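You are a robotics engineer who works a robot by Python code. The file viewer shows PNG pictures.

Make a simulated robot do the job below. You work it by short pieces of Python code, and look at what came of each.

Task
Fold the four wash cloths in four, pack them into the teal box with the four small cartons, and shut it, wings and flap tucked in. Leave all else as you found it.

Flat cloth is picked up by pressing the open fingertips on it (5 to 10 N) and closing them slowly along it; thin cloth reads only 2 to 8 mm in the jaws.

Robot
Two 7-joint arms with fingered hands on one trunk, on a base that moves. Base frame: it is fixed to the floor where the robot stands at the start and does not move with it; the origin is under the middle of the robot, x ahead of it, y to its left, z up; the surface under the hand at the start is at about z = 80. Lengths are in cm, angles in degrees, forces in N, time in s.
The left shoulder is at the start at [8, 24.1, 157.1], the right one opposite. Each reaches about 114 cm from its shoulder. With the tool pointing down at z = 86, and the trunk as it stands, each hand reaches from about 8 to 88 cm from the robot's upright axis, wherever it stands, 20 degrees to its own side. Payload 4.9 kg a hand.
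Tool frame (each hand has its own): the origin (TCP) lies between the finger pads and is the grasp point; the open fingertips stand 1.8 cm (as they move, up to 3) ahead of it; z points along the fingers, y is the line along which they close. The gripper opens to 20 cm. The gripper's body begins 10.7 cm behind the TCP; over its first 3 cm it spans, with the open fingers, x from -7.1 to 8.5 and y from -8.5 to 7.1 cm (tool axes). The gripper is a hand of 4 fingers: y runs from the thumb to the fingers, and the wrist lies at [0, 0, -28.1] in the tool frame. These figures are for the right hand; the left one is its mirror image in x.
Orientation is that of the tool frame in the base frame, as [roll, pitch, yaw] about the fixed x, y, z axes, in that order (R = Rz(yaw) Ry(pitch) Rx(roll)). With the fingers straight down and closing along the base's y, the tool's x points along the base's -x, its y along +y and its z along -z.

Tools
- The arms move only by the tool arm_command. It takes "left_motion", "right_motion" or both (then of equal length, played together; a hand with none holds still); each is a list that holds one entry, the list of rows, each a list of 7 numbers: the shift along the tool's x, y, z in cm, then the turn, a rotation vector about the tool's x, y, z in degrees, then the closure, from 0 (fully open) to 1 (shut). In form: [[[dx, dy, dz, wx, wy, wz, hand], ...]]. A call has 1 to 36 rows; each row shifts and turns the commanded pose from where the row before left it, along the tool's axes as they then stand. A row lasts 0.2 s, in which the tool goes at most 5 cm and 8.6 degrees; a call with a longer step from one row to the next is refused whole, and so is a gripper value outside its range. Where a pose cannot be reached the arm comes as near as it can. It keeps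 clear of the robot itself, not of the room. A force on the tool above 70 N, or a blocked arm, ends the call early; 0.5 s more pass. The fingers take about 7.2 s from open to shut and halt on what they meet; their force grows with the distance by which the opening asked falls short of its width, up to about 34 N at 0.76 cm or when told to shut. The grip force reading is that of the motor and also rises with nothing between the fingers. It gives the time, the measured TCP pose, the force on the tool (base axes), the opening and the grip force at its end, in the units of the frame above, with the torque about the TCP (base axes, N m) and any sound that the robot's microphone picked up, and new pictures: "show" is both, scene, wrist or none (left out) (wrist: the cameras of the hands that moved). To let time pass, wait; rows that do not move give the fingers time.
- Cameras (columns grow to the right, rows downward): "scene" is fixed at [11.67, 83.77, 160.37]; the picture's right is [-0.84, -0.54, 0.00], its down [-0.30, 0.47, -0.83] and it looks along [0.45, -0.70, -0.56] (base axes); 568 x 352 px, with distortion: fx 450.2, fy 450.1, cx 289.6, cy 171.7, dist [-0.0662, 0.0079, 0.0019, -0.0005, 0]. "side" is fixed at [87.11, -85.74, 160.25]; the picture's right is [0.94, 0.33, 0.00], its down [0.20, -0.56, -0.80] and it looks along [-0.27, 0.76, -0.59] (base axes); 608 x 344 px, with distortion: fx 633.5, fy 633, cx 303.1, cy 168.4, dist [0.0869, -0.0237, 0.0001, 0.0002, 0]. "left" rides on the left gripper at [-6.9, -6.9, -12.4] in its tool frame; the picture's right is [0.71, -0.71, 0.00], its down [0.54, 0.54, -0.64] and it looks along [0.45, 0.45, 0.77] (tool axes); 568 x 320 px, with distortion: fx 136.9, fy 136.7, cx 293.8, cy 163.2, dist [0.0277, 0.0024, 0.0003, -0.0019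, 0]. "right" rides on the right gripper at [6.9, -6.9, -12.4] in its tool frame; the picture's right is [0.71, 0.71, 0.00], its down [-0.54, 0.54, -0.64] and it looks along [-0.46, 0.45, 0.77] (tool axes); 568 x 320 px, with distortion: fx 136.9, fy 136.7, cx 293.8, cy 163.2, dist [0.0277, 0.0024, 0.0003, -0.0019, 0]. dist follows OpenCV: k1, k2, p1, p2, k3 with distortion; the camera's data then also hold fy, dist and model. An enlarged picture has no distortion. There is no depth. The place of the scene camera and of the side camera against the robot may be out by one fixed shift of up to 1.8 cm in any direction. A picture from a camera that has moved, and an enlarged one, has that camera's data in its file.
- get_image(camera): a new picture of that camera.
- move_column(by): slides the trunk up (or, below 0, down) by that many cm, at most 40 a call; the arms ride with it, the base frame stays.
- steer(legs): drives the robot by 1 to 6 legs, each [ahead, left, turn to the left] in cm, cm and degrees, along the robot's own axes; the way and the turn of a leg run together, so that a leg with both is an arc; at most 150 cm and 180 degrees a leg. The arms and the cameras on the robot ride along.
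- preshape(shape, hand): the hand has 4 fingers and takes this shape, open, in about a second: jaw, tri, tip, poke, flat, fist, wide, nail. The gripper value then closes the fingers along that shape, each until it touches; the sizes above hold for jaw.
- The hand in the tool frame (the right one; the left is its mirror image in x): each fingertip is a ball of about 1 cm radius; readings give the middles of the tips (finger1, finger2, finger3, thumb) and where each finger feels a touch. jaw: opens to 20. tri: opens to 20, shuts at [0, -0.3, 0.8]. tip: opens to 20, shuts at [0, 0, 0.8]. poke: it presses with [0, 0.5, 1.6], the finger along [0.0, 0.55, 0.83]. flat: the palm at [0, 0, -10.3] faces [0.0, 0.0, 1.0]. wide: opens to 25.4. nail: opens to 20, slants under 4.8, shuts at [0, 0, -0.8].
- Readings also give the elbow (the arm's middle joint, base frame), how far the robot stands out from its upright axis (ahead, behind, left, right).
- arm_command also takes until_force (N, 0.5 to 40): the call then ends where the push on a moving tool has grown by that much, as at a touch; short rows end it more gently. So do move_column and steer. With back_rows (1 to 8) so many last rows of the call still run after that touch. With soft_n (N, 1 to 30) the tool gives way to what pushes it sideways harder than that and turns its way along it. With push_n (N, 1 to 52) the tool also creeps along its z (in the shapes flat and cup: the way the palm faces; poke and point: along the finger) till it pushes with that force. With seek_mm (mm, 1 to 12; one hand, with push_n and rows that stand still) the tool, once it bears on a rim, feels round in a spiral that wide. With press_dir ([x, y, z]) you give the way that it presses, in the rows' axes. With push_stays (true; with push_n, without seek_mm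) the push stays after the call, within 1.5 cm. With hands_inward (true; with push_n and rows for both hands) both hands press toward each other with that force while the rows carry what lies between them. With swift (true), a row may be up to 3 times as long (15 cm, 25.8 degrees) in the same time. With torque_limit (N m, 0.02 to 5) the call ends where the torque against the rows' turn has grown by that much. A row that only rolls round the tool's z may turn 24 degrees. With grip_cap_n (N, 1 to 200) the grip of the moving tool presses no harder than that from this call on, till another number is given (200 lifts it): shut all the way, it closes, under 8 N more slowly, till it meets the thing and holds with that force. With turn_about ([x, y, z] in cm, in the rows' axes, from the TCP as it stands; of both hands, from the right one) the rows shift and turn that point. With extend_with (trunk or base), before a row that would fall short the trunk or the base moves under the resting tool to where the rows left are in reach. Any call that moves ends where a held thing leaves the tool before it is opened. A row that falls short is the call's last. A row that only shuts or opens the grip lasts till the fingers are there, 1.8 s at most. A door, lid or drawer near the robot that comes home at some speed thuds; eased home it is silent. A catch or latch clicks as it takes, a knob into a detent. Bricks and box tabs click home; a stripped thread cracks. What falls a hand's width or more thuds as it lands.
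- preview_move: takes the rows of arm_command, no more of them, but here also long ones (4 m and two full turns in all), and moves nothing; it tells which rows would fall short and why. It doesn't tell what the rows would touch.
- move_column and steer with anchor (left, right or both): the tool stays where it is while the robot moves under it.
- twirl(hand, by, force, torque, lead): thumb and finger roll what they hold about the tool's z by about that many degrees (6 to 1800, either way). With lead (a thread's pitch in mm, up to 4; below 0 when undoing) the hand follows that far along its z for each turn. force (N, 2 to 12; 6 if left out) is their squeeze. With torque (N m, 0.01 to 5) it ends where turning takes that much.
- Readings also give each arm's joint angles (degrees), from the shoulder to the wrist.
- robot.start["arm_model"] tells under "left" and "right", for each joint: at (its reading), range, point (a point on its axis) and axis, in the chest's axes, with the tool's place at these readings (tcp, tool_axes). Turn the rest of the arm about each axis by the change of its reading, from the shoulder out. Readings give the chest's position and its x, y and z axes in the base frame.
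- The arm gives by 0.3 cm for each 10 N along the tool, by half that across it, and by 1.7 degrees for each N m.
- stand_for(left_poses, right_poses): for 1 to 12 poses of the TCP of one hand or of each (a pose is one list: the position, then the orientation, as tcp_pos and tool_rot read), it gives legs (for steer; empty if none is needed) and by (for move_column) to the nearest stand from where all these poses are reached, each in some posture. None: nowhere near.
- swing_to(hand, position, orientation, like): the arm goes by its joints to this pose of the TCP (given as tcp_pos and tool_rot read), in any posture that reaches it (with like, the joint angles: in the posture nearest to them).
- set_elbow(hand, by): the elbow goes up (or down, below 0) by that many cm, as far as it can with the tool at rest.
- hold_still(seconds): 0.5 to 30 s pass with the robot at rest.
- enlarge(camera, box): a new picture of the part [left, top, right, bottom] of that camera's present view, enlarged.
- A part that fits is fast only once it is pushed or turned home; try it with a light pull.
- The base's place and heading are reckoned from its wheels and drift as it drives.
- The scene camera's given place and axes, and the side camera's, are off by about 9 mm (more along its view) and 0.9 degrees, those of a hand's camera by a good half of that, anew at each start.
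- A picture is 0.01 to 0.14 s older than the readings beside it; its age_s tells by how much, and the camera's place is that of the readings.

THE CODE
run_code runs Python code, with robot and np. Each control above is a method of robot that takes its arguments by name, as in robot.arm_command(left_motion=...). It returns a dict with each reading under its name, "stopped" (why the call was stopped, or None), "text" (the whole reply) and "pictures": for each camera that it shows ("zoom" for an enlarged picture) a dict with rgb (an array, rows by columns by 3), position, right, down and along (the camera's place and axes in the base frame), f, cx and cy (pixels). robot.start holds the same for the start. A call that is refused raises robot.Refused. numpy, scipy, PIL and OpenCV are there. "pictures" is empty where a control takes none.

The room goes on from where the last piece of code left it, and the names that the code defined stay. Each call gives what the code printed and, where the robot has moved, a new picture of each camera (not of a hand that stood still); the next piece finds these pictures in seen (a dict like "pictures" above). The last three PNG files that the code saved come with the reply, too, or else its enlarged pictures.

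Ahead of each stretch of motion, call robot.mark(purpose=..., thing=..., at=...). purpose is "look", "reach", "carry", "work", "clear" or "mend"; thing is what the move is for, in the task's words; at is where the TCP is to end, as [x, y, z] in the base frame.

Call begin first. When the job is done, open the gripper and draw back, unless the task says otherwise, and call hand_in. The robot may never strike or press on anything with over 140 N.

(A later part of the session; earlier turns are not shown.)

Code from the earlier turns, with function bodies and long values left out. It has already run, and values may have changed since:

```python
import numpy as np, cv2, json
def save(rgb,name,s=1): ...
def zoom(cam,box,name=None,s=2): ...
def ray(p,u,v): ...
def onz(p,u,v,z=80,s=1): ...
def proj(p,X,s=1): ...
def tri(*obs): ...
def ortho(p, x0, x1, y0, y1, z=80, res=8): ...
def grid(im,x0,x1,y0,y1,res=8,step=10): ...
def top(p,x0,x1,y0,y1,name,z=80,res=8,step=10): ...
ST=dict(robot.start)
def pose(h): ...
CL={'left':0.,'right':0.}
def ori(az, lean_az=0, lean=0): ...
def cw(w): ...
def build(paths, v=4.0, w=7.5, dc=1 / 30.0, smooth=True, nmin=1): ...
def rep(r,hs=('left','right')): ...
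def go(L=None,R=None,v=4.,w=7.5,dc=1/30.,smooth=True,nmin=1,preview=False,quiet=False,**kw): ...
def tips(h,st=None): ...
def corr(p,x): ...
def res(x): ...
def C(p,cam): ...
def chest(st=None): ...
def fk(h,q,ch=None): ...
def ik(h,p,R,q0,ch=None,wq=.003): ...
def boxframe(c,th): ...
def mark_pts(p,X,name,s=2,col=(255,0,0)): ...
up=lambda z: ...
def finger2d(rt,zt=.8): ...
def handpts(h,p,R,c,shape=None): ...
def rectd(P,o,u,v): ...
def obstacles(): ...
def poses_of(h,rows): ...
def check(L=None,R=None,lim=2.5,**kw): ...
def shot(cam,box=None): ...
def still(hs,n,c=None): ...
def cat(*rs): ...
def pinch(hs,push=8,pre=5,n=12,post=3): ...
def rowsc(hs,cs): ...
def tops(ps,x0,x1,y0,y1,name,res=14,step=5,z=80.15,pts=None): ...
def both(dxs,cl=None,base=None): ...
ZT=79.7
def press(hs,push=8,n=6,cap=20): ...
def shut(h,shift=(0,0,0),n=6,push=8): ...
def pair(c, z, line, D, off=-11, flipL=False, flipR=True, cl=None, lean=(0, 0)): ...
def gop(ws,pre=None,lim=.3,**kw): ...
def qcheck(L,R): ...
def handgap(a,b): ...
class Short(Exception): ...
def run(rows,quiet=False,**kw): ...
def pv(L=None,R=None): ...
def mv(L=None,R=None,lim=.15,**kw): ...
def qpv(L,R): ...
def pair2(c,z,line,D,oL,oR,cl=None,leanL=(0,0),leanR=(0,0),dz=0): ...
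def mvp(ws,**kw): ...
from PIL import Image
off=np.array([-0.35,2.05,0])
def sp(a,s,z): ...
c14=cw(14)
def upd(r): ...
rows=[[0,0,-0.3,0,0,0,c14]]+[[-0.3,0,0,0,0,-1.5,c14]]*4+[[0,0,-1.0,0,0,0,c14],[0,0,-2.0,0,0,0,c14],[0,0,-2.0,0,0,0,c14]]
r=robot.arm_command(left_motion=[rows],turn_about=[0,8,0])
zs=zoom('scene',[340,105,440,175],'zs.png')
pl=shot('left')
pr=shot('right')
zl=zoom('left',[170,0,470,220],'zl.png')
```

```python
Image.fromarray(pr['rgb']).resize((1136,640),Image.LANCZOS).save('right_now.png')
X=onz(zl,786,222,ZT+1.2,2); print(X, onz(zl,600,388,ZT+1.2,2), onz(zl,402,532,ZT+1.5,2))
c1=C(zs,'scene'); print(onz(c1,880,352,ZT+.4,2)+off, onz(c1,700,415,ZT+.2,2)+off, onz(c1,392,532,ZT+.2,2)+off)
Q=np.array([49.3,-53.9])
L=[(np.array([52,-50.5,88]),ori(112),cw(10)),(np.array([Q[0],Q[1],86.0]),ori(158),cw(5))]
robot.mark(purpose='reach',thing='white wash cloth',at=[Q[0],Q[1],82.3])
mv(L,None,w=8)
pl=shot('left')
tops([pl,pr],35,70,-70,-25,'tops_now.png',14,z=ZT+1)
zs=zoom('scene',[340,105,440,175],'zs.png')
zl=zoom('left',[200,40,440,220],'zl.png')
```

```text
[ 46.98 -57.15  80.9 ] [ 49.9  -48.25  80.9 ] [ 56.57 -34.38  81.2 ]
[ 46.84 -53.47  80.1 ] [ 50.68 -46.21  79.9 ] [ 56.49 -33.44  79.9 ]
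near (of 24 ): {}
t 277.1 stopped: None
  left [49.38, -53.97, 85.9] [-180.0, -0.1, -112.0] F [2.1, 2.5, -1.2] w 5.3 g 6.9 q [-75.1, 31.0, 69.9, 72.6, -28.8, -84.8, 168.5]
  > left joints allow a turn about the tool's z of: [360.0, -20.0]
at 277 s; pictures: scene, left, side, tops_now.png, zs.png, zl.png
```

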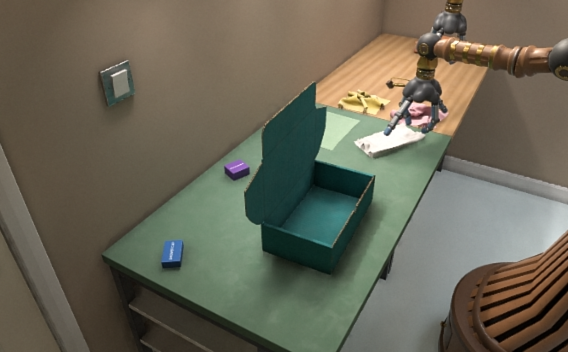

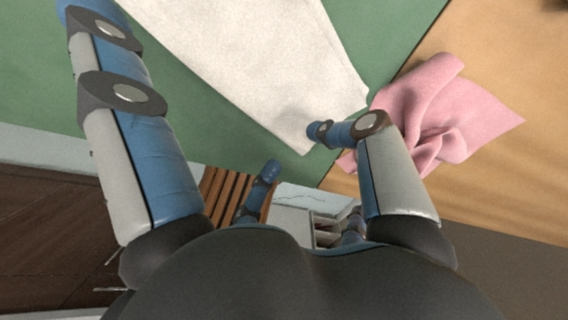

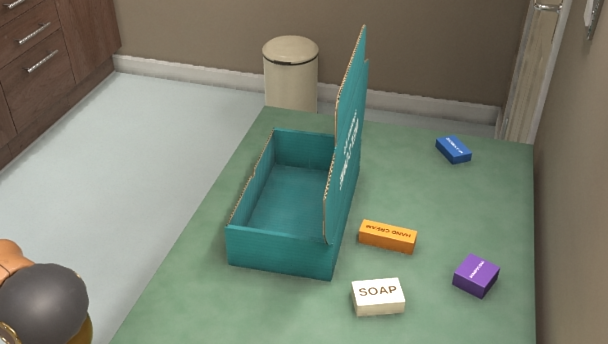

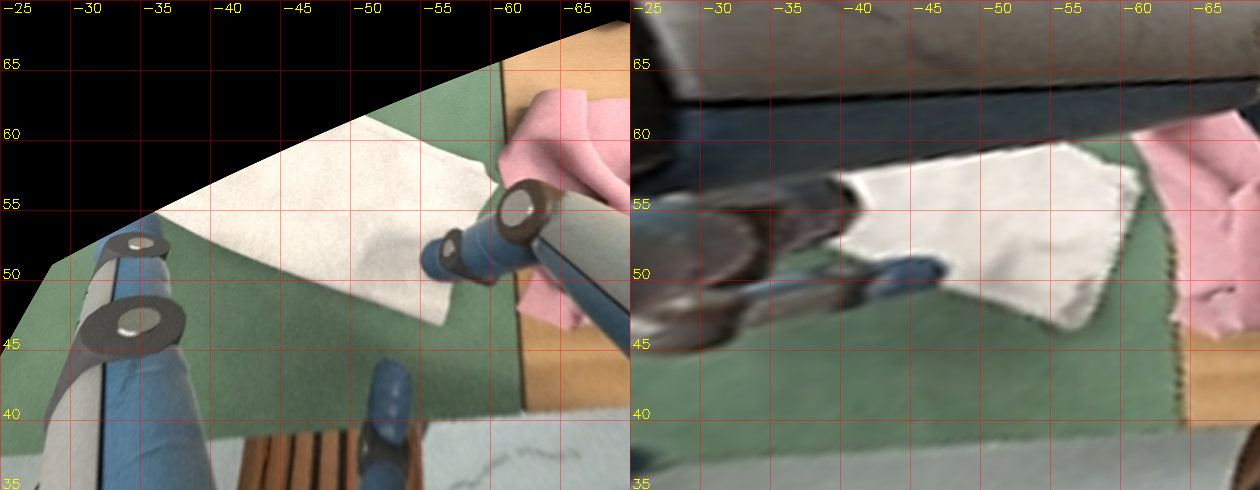

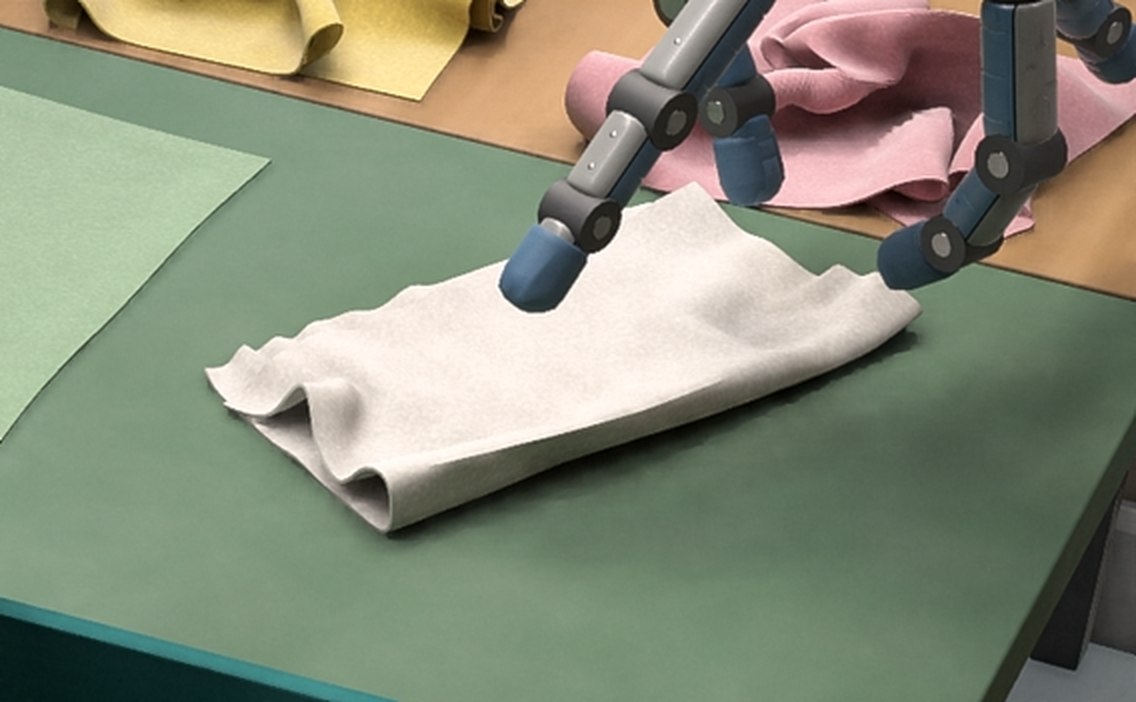

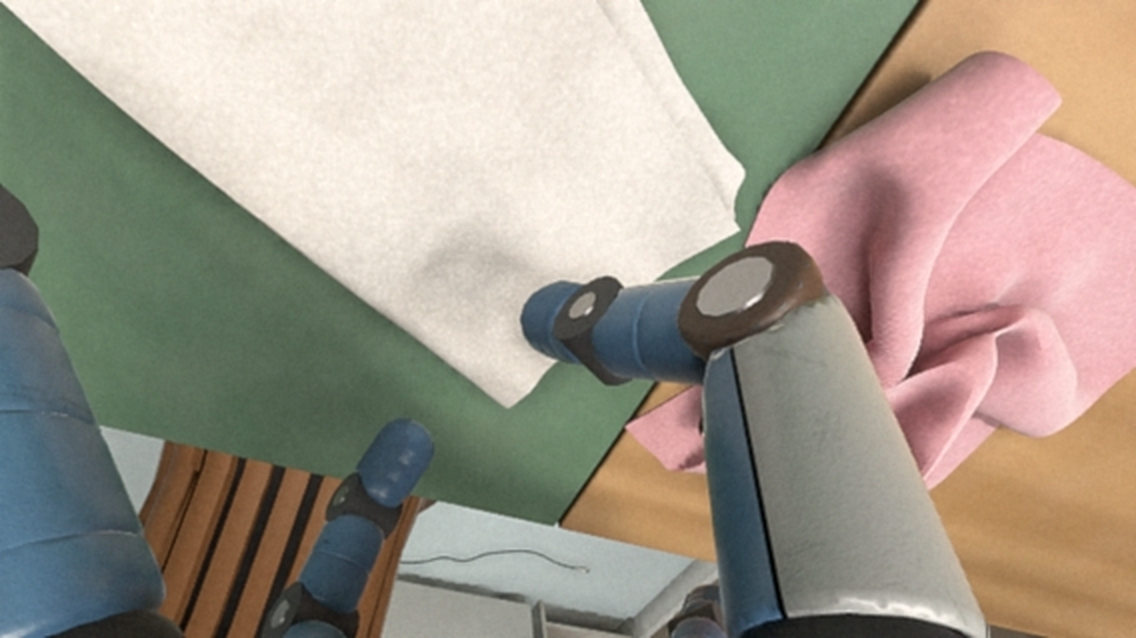

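```python
Q=np.array([48.75,-53.7])
r=go([(np.array([Q[0],Q[1],82.2]),ori(158),cw(4.8))],None,v=1.5)
r=run(rowsc(['left'],[1.0,1.0]),grip_cap_n=10)
print(ST['left_fingertips'])
# tractrix plan
def tractrix(Q0,u0,psi,length,Lt=16.8,n=8):
    out=[]
    e0=np.radians(((u0-psi+180)%360)-180)
    for l in np.linspace(0,length,n+1)[1:]:
        e=2*np.arctan(np.tan(e0/2)*np.exp(-l/Lt))
        out.append((Q0+l*np.array([np.cos(np.radians(psi)),np.sin(np.radians(psi))]), np.degrees(e-e0)))
    return out
tr=tractrix(Q,-142,120,22.8)
L=[(np.array([q[0],q[1],82.8]),ori(158+d),1.0) for q,d in tr]
print([(np.round(q,1),round(d)) for q,d in tr])
print(pv(L,None))
zs=zoom('scene',[340,105,440,175],'zs.png')
zl=zoom('left',[200,40,440,220],'zl.png')
```

```text
t 278.3 stopped: None
  left [48.74, -53.68, 82.22] [-180.0, -0.1, -112.1] F [2.1, 1.3, -0.4] w 4.93 g 0.1 q [-74.0, 30.1, 70.0, 67.9, -28.3, -80.2, 169.5]
  > left joints allow a turn about the tool's z of: [360.0, -20.0]
t 281.2 stopped: None
  left [48.73, -53.71, 82.29] [-180.0, -0.1, -112.1] F [0.6, 0.6, 2.0] w 0.0 g 10.5 q [-74.0, 30.1, 70.0, 67.9, -28.3, -80.3, 169.4]
  > left joints allow a turn about the tool's z of: [360.0, -20.0]
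[[-12.66, 0.01, 0.12], [0.05, 0.65, 1.17], [12.81, -0.08, 0.03], [-0.01, -0.73, 1.05]]
[(array([ 47.3, -51.2]), -10), (array([ 45.9, -48.8]), -19), (array([ 44.5, -46.3]), -29), (array([ 43.1, -43.8]), -37), (array([ 41.6, -41.4]), -46), (array([ 40.2, -38.9]), -53), (array([ 38.8, -36.4]), -59), (array([ 37.4, -34. ]), -65)]
True
at 281 s; pictures: scene, left, side, zs.png, zl.png
```

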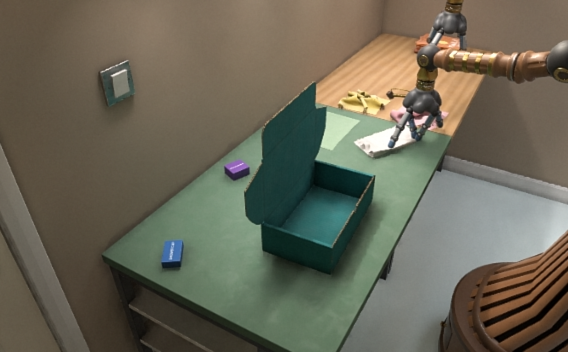

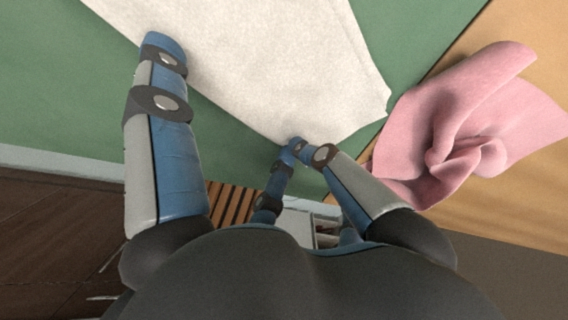

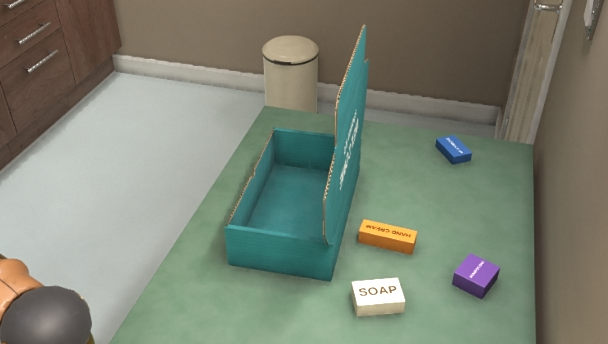

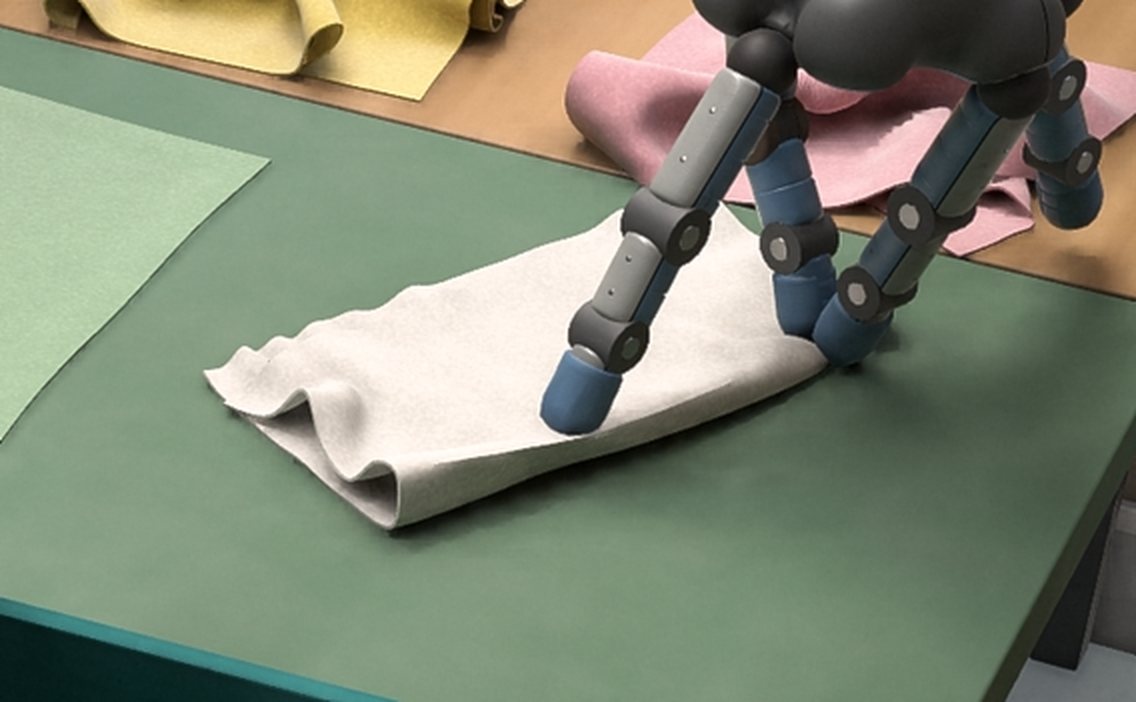

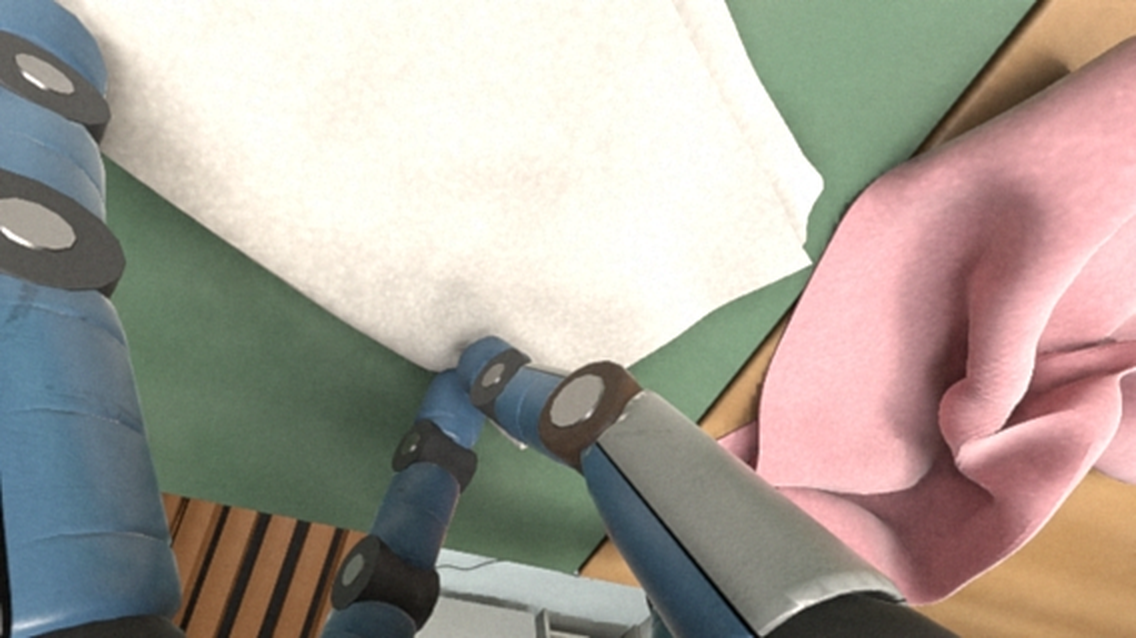

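```python
robot.mark(purpose='work',thing='white wash cloth',at=[37.4,-34,82.8])
r=go(L[:2],None,v=1.2)
zs=zoom('scene',[340,105,460,190],'zs.png')
pl=shot('left'); Image.fromarray(pl['rgb']).resize((1136,640),Image.LANCZOS).save('left_now.png')
```

```text
t 283.1 stopped: None
  left [45.92, -48.75, 82.75] [179.9, 0.4, -131.2] F [1.4, 2.1, -1.8] w 0.0 g 9.8 q [-80.3, 20.7, 69.4, 78.3, -19.7, -85.8, 151.9]
  > left joints allow a turn about the tool's z of: [340.0, -60.0]
at 284 s; pictures: scene, left, side, zs.png, left_now.png
```

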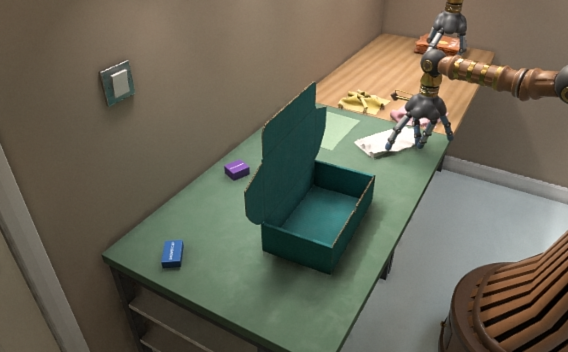

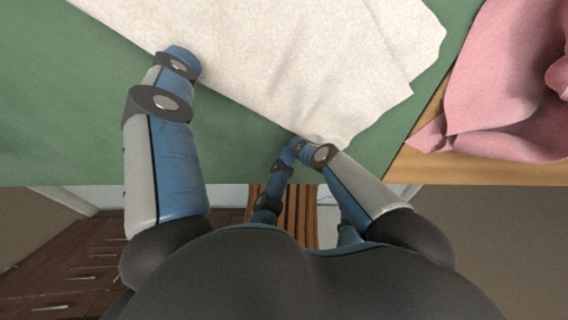

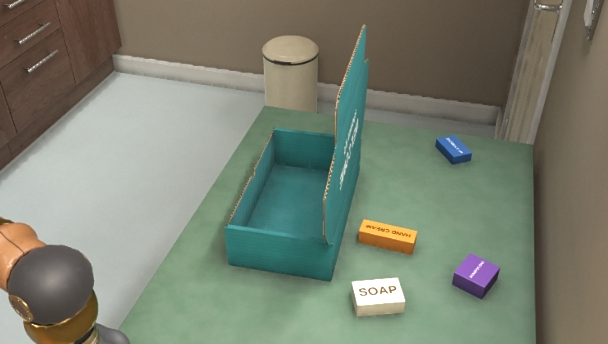

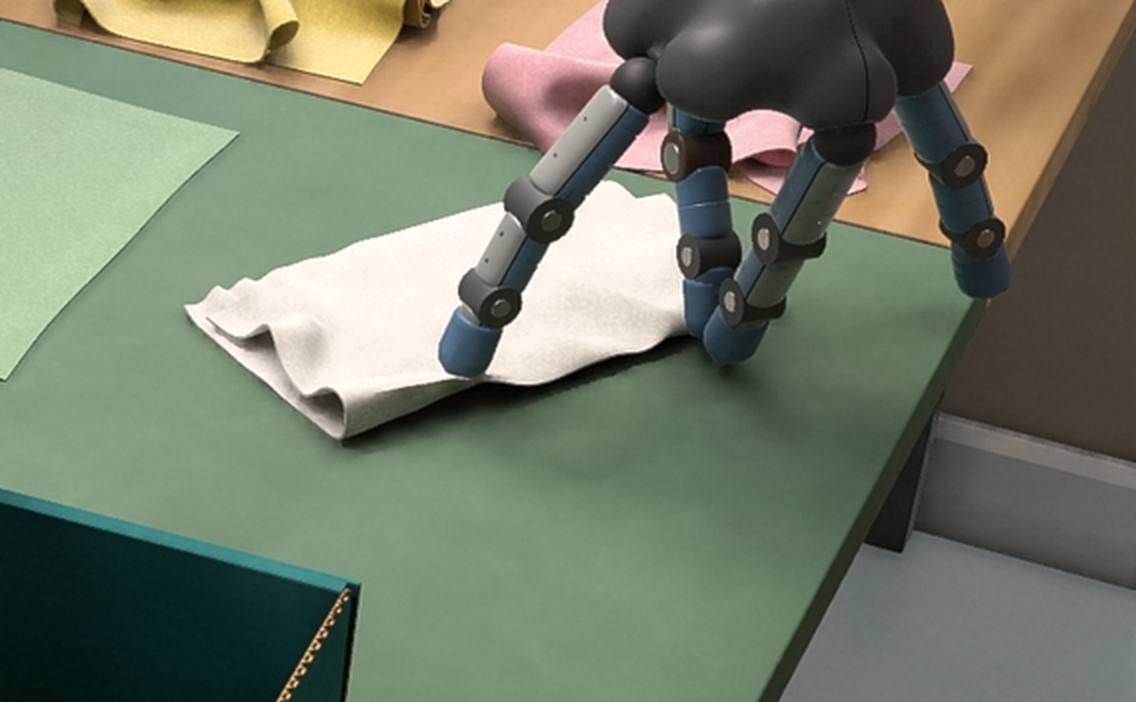

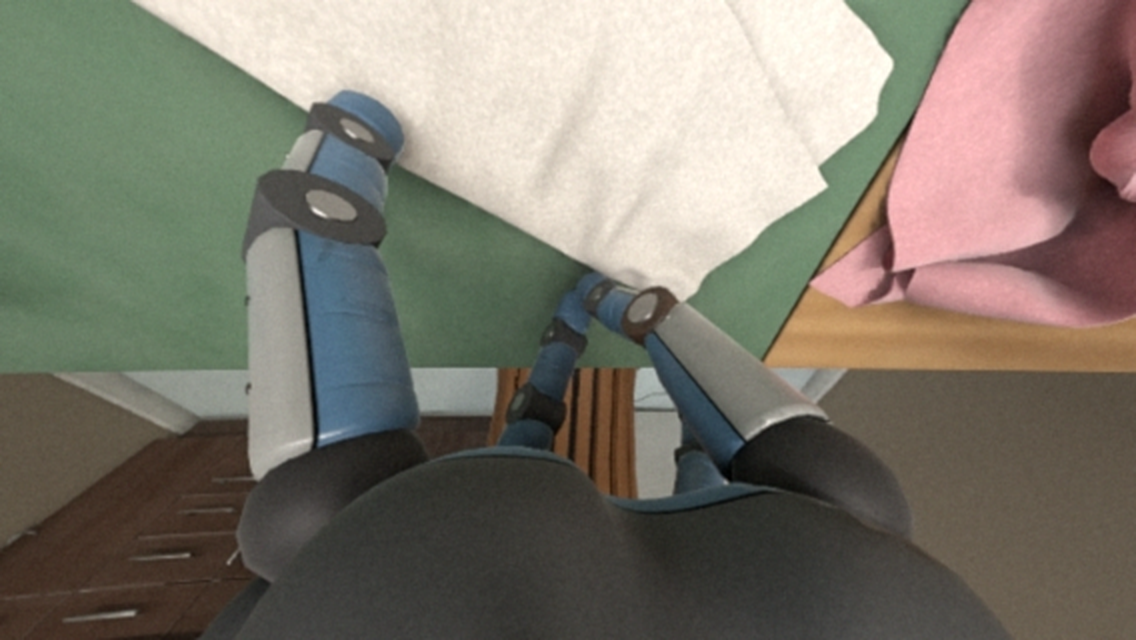

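```python
print(pose('left')[0], ST['left_width'], ST['t'])
pl=shot('left'); pr=shot('right')
tops([pl,pr],35,70,-70,-25,'tops_now.png',14,z=ZT+0.3)
zl=zoom('left',[230,60,450,184],'zl.png')
zs=zoom('scene',[380,115,430,150],'zs.png')
```

```text
[ 45.92 -48.75  82.75] 0.0 283.1
at 287 s; pictures: tops_now.png, zl.png, zs.png
```

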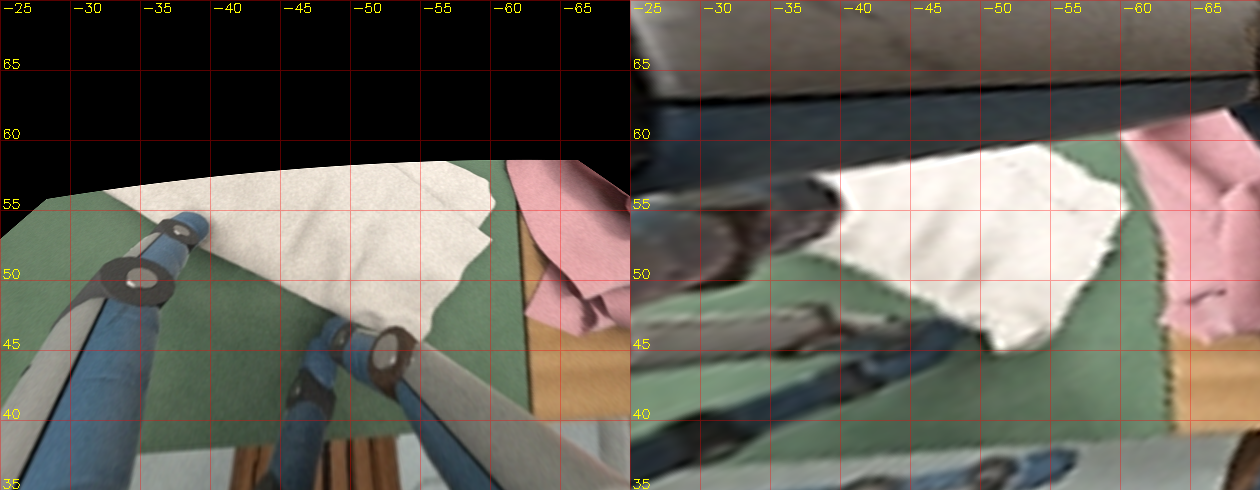

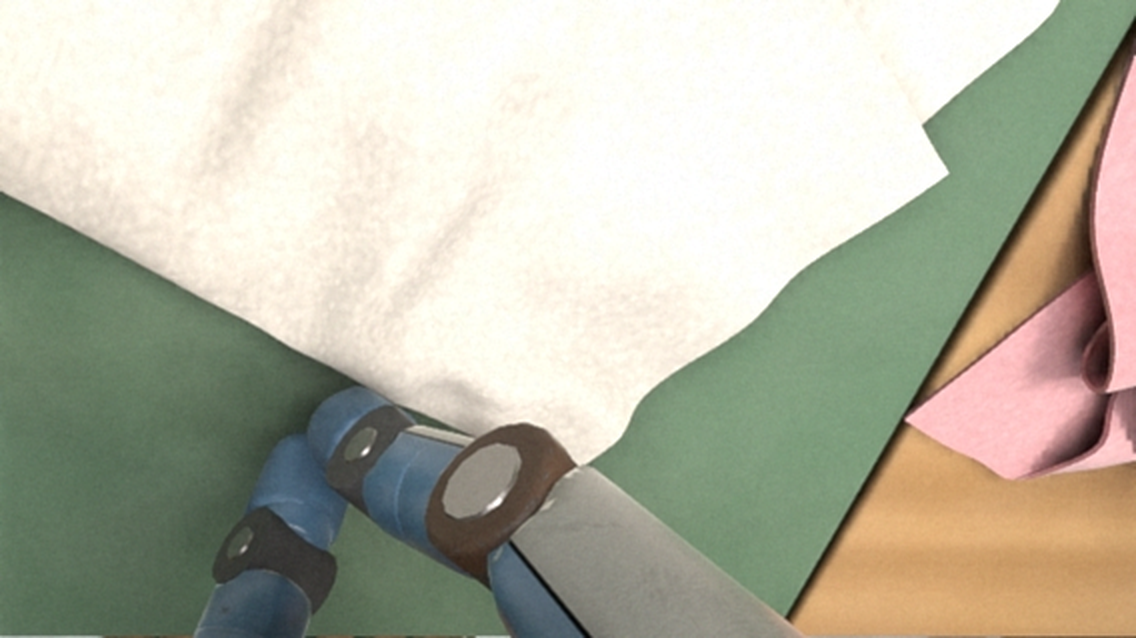

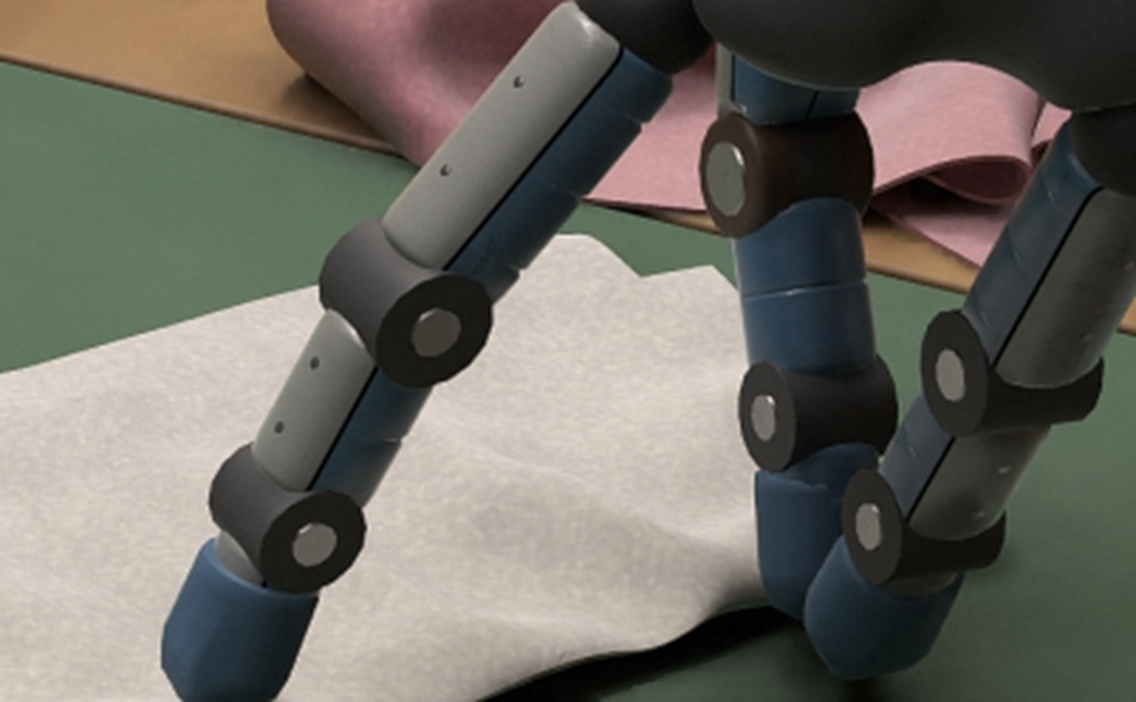

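```python
robot.mark(purpose='reach',thing='white wash cloth',at=[60.8,-50,82])
CL['left']=1.0
L=[(np.array([46.5,-48.8,86.5]),ori(135),cw(3)),(np.array([55,-49.5,88.5]),ori(100),cw(9)),(np.array([60.8,-49.8,86.5]),ori(65),cw(14))]
mv(L,None,w=8)
pl=shot('left')
tops([pl,pr],40,72,-66,-28,'tops_now.png',16,z=ZT+0.2)
zs=zoom('scene',[340,105,440,175],'zs.png')
zl=zoom('left',[170,0,470,220],'zl.png')
```

```text
near (of 21 ): {('left', 'table'): (1.9, 0)}
t 292.2 stopped: None
  left [60.78, -49.74, 86.42] [-179.7, -0.1, 155.0] F [1.4, 3.3, -1.2] w 13.33 g 0.0 q [-45.8, 35.7, 44.1, 53.7, -23.9, -81.7, 75.8]
  > left joints allow a turn about the tool's z of: [260.0, -110.0]
at 292 s; pictures: scene, left, side, tops_now.png, zs.png, zl.png
```

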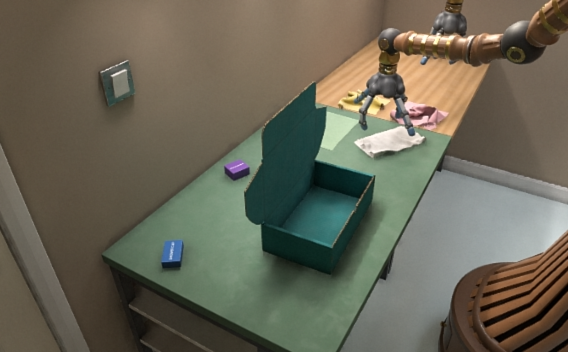

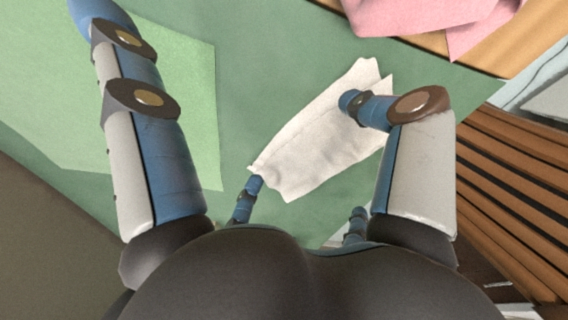

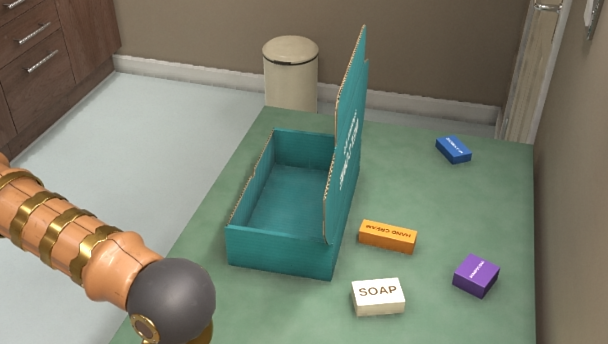

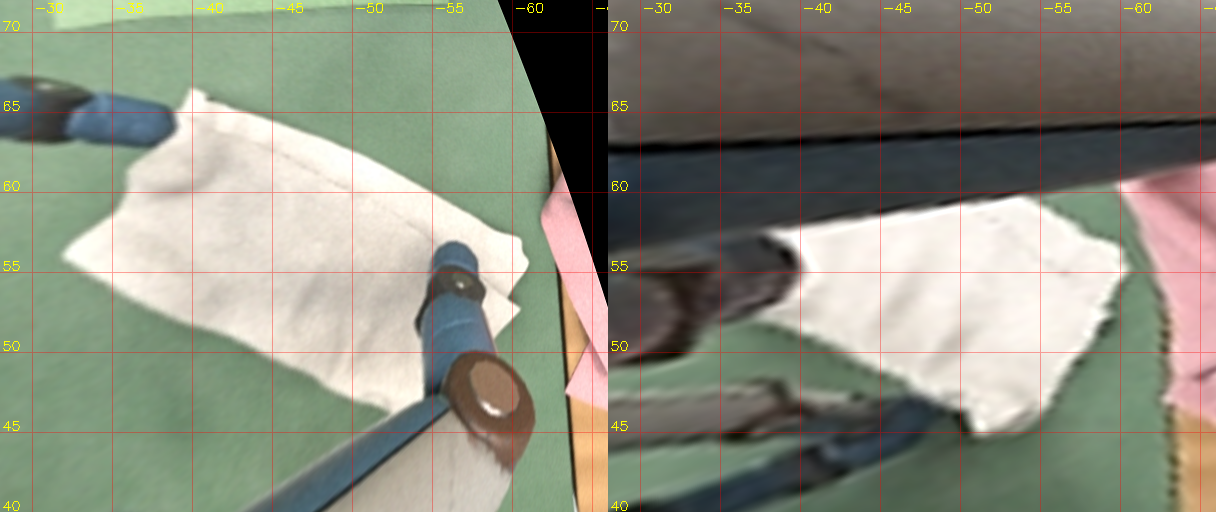

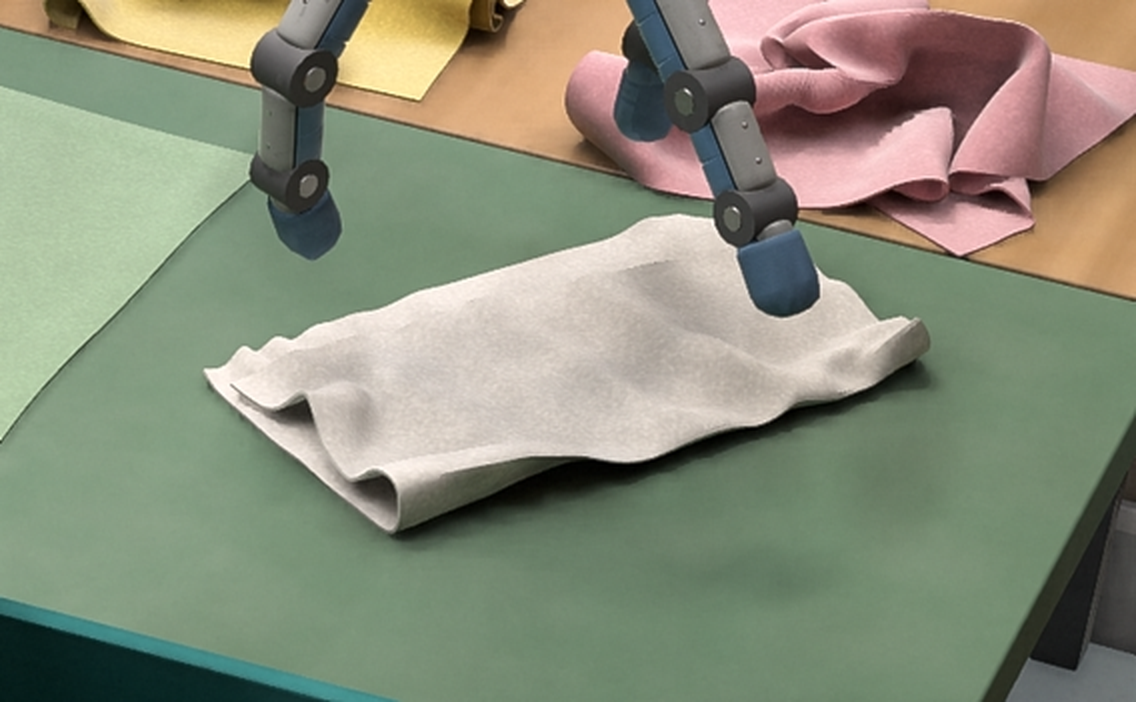

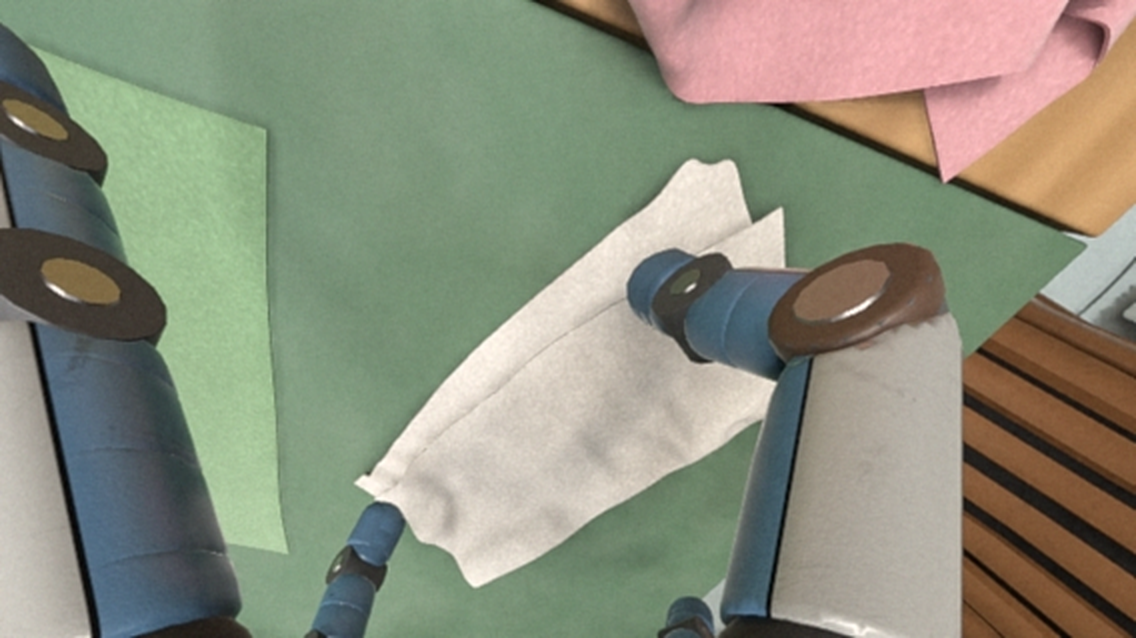

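```python
robot.mark(purpose='work',thing='white wash cloth',at=[46.3,-46.5,81.8])
P0=np.array([60.5,-50.5]); P1=np.array([46.3,-46.5]); cW=cw(13.3)
def pp(f,z=81.7): 
    p=P0+(P1-P0)*f; return (np.array([p[0],p[1],z]),ori(62.3+32*f),cW)
r=go([pp(0,83),pp(0,81.7)],None,v=1.5)
r=go([pp(0.3)],None,v=0.8)
pl=shot('left')
tops([pl,pr],35,67,-66,-28,'tops_now.png',16,z=ZT+0.2)
zs=zoom('scene',[350,110,460,188],'zs.png')
```

```text
t 293.7 stopped: None
  left [60.52, -50.55, 81.96] [179.8, -0.3, 152.4] F [-2.0, 2.4, 7.3] w 13.23 g 0.1 q [-42.1, 37.8, 42.2, 42.0, -25.6, -73.5, 76.1]
  > left joints allow a turn about the tool's z of: [260.0, -100.0]
t 295.6 stopped: None
  left [56.5, -49.34, 81.89] [179.8, 0.6, 161.6] F [5.2, 1.3, 10.5] w 12.38 g 2.8 q [-51.5, 30.5, 48.1, 56.7, -22.7, -78.1, 83.5]
  > left joints allow a turn about the tool's z of: [270.0, -100.0]
at 296 s; pictures: scene, left, side, tops_now.png, zs.png
```

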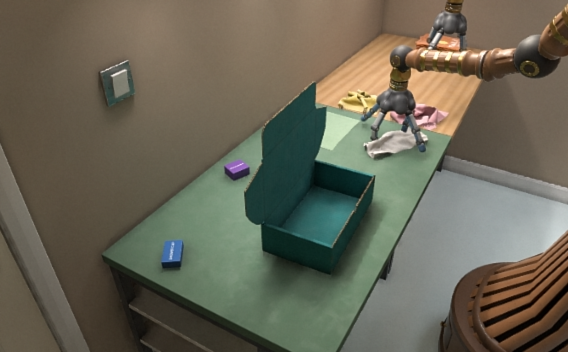

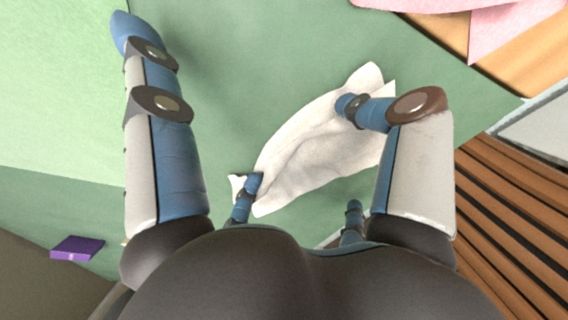

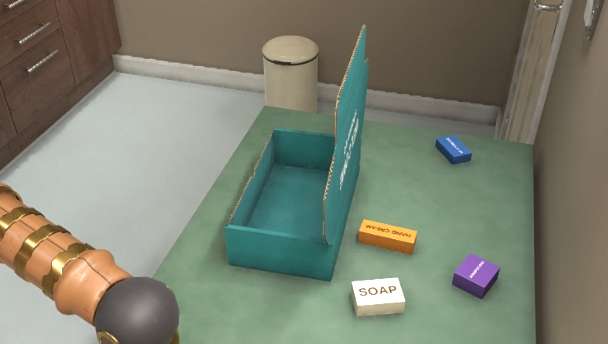

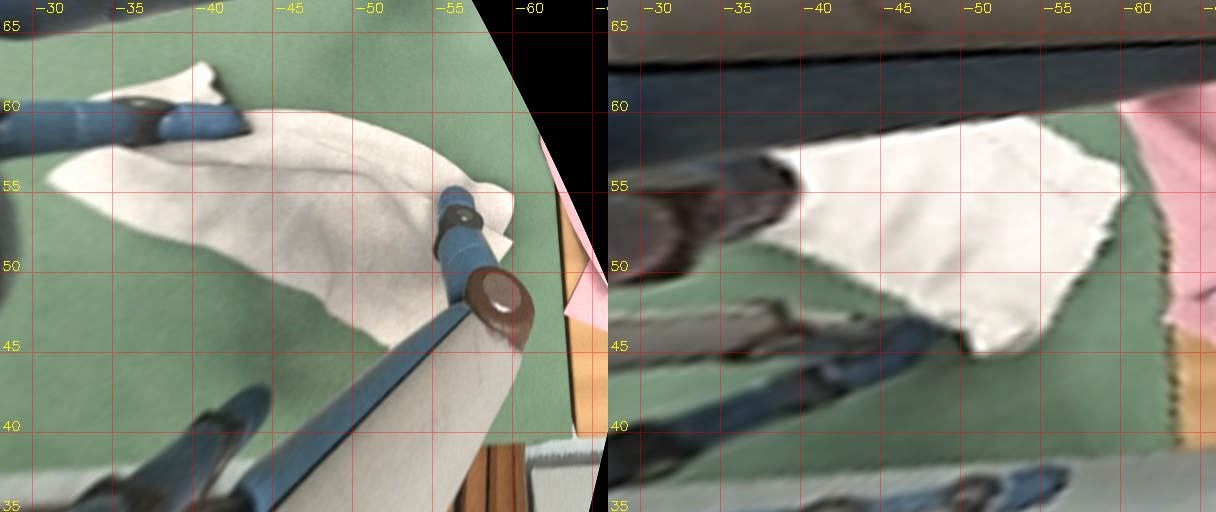

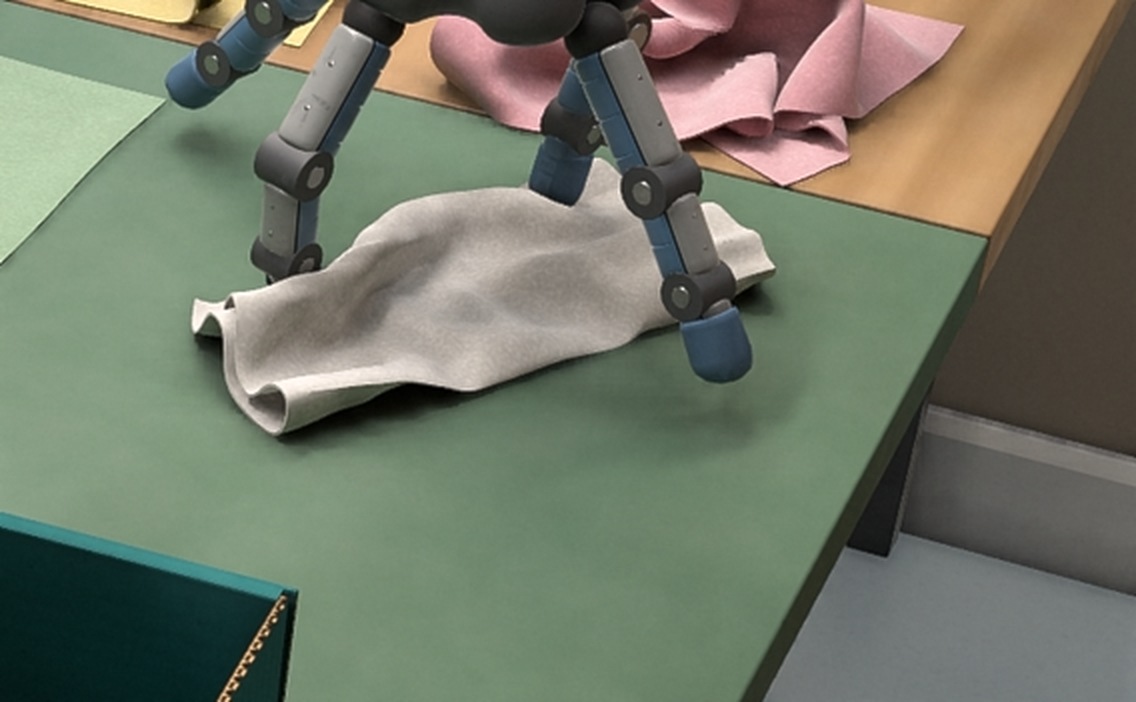

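```python
robot.mark(purpose='mend',thing='white wash cloth',at=[61,-50.7,81.8])
r=go([pp(-0.05,81.75)],None,v=1.2)
print(np.round(tips('left'),1))
r=go([(np.array([60.5,-50.3,84.2]),ori(62),cW),(np.array([56.6,-47.6,84.2]),ori(61),cW)],None,v=2.5)
pl=shot('left')
tops([pl,pr],40,72,-66,-28,'tops_now.png',16,z=ZT+0.2)
zs=zoom('scene',[340,105,440,175],'zs.png')
```

```text
t 297.4 stopped: None
  left [60.81, -50.5, 81.84] [-180.0, -0.9, 151.4] F [-12.3, 5.1, 18.8] w 11.87 g 0.8 q [-40.7, 39.7, 43.1, 38.5, -27.5, -72.5, 75.1]
  > left_touch: [-, [0.54, 6.72, 1.81], -, [-0.55, -7.56, 1.76]]
  > left joints allow a turn about the tool's z of: [260.0, -100.0]
[[ 73.1 -57.3  82.3]
 [ 63.1 -44.2  81.1]
 [ 48.7 -43.9  82.7]
 [ 57.4 -56.8  81. ]]
t 298.7 stopped: None
  left [56.8, -47.62, 83.45] [-179.6, 0.6, 150.8] F [1.7, 1.2, 0.2] w 13.26 g 0.0 q [-50.5, 28.6, 46.0, 61.2, -19.7, -81.8, 71.3]
  > left joints allow a turn about the tool's z of: [260.0, -110.0]
at 299 s; pictures: scene, left, side, tops_now.png, zs.png
```

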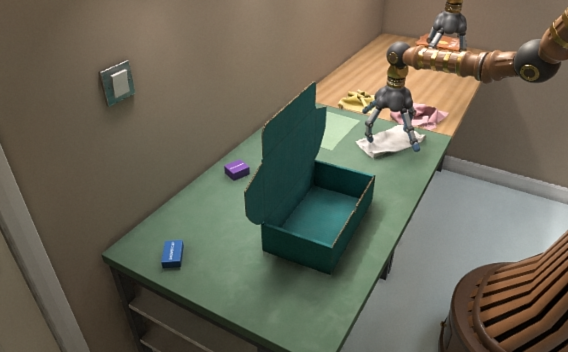

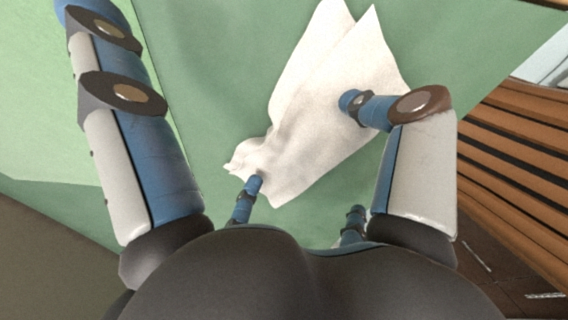

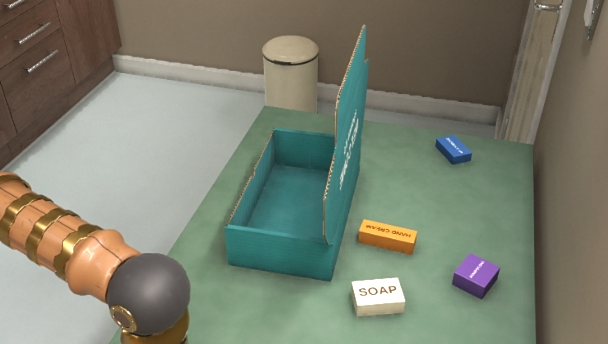

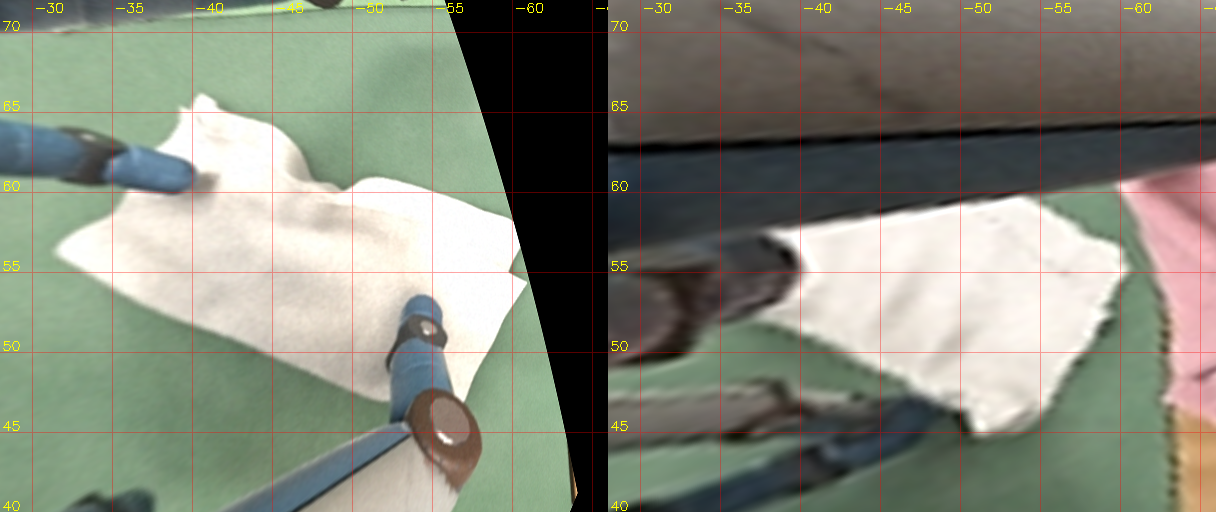

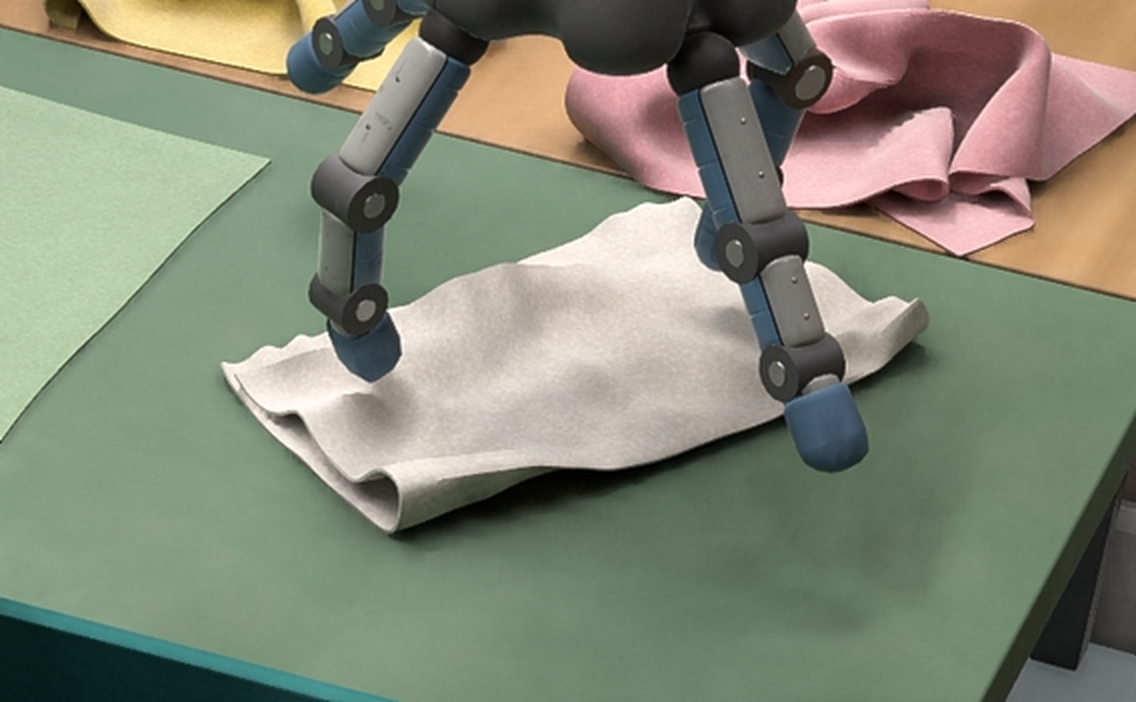

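```python
robot.mark(purpose='reach',thing='white wash cloth',at=[47.3,-52,81.9])
L=[(np.array([55,-48.5,87]),ori(75),cw(12)),(np.array([50,-51,88]),ori(115),cw(9)),(np.array([47.3,-52,85.5]),ori(151),cw(7))]
mv(L,None,w=8)
pl=shot('left')
tops([pl,pr],38,66,-64,-36,'tops_now.png',20,z=ZT+1)
zs=zoom('scene',[385,115,435,150],'zs.png')
zl=zoom('left',[220,70,420,183],'zl.png')
```

```text
near (of 24 ): {('left', 'table'): (2.0, 0)}
t 301.7 stopped: None
  left [47.23, -51.91, 85.55] [179.9, -0.1, -119.1] F [3.0, 2.1, -0.2] w 7.07 g 0.0 q [-79.1, 26.2, 70.4, 77.8, -24.4, -87.4, 162.4]
  > left joints allow a turn about the tool's z of: [350.0, -40.0]
at 302 s; pictures: scene, left, side, tops_now.png, zs.png, zl.png
```

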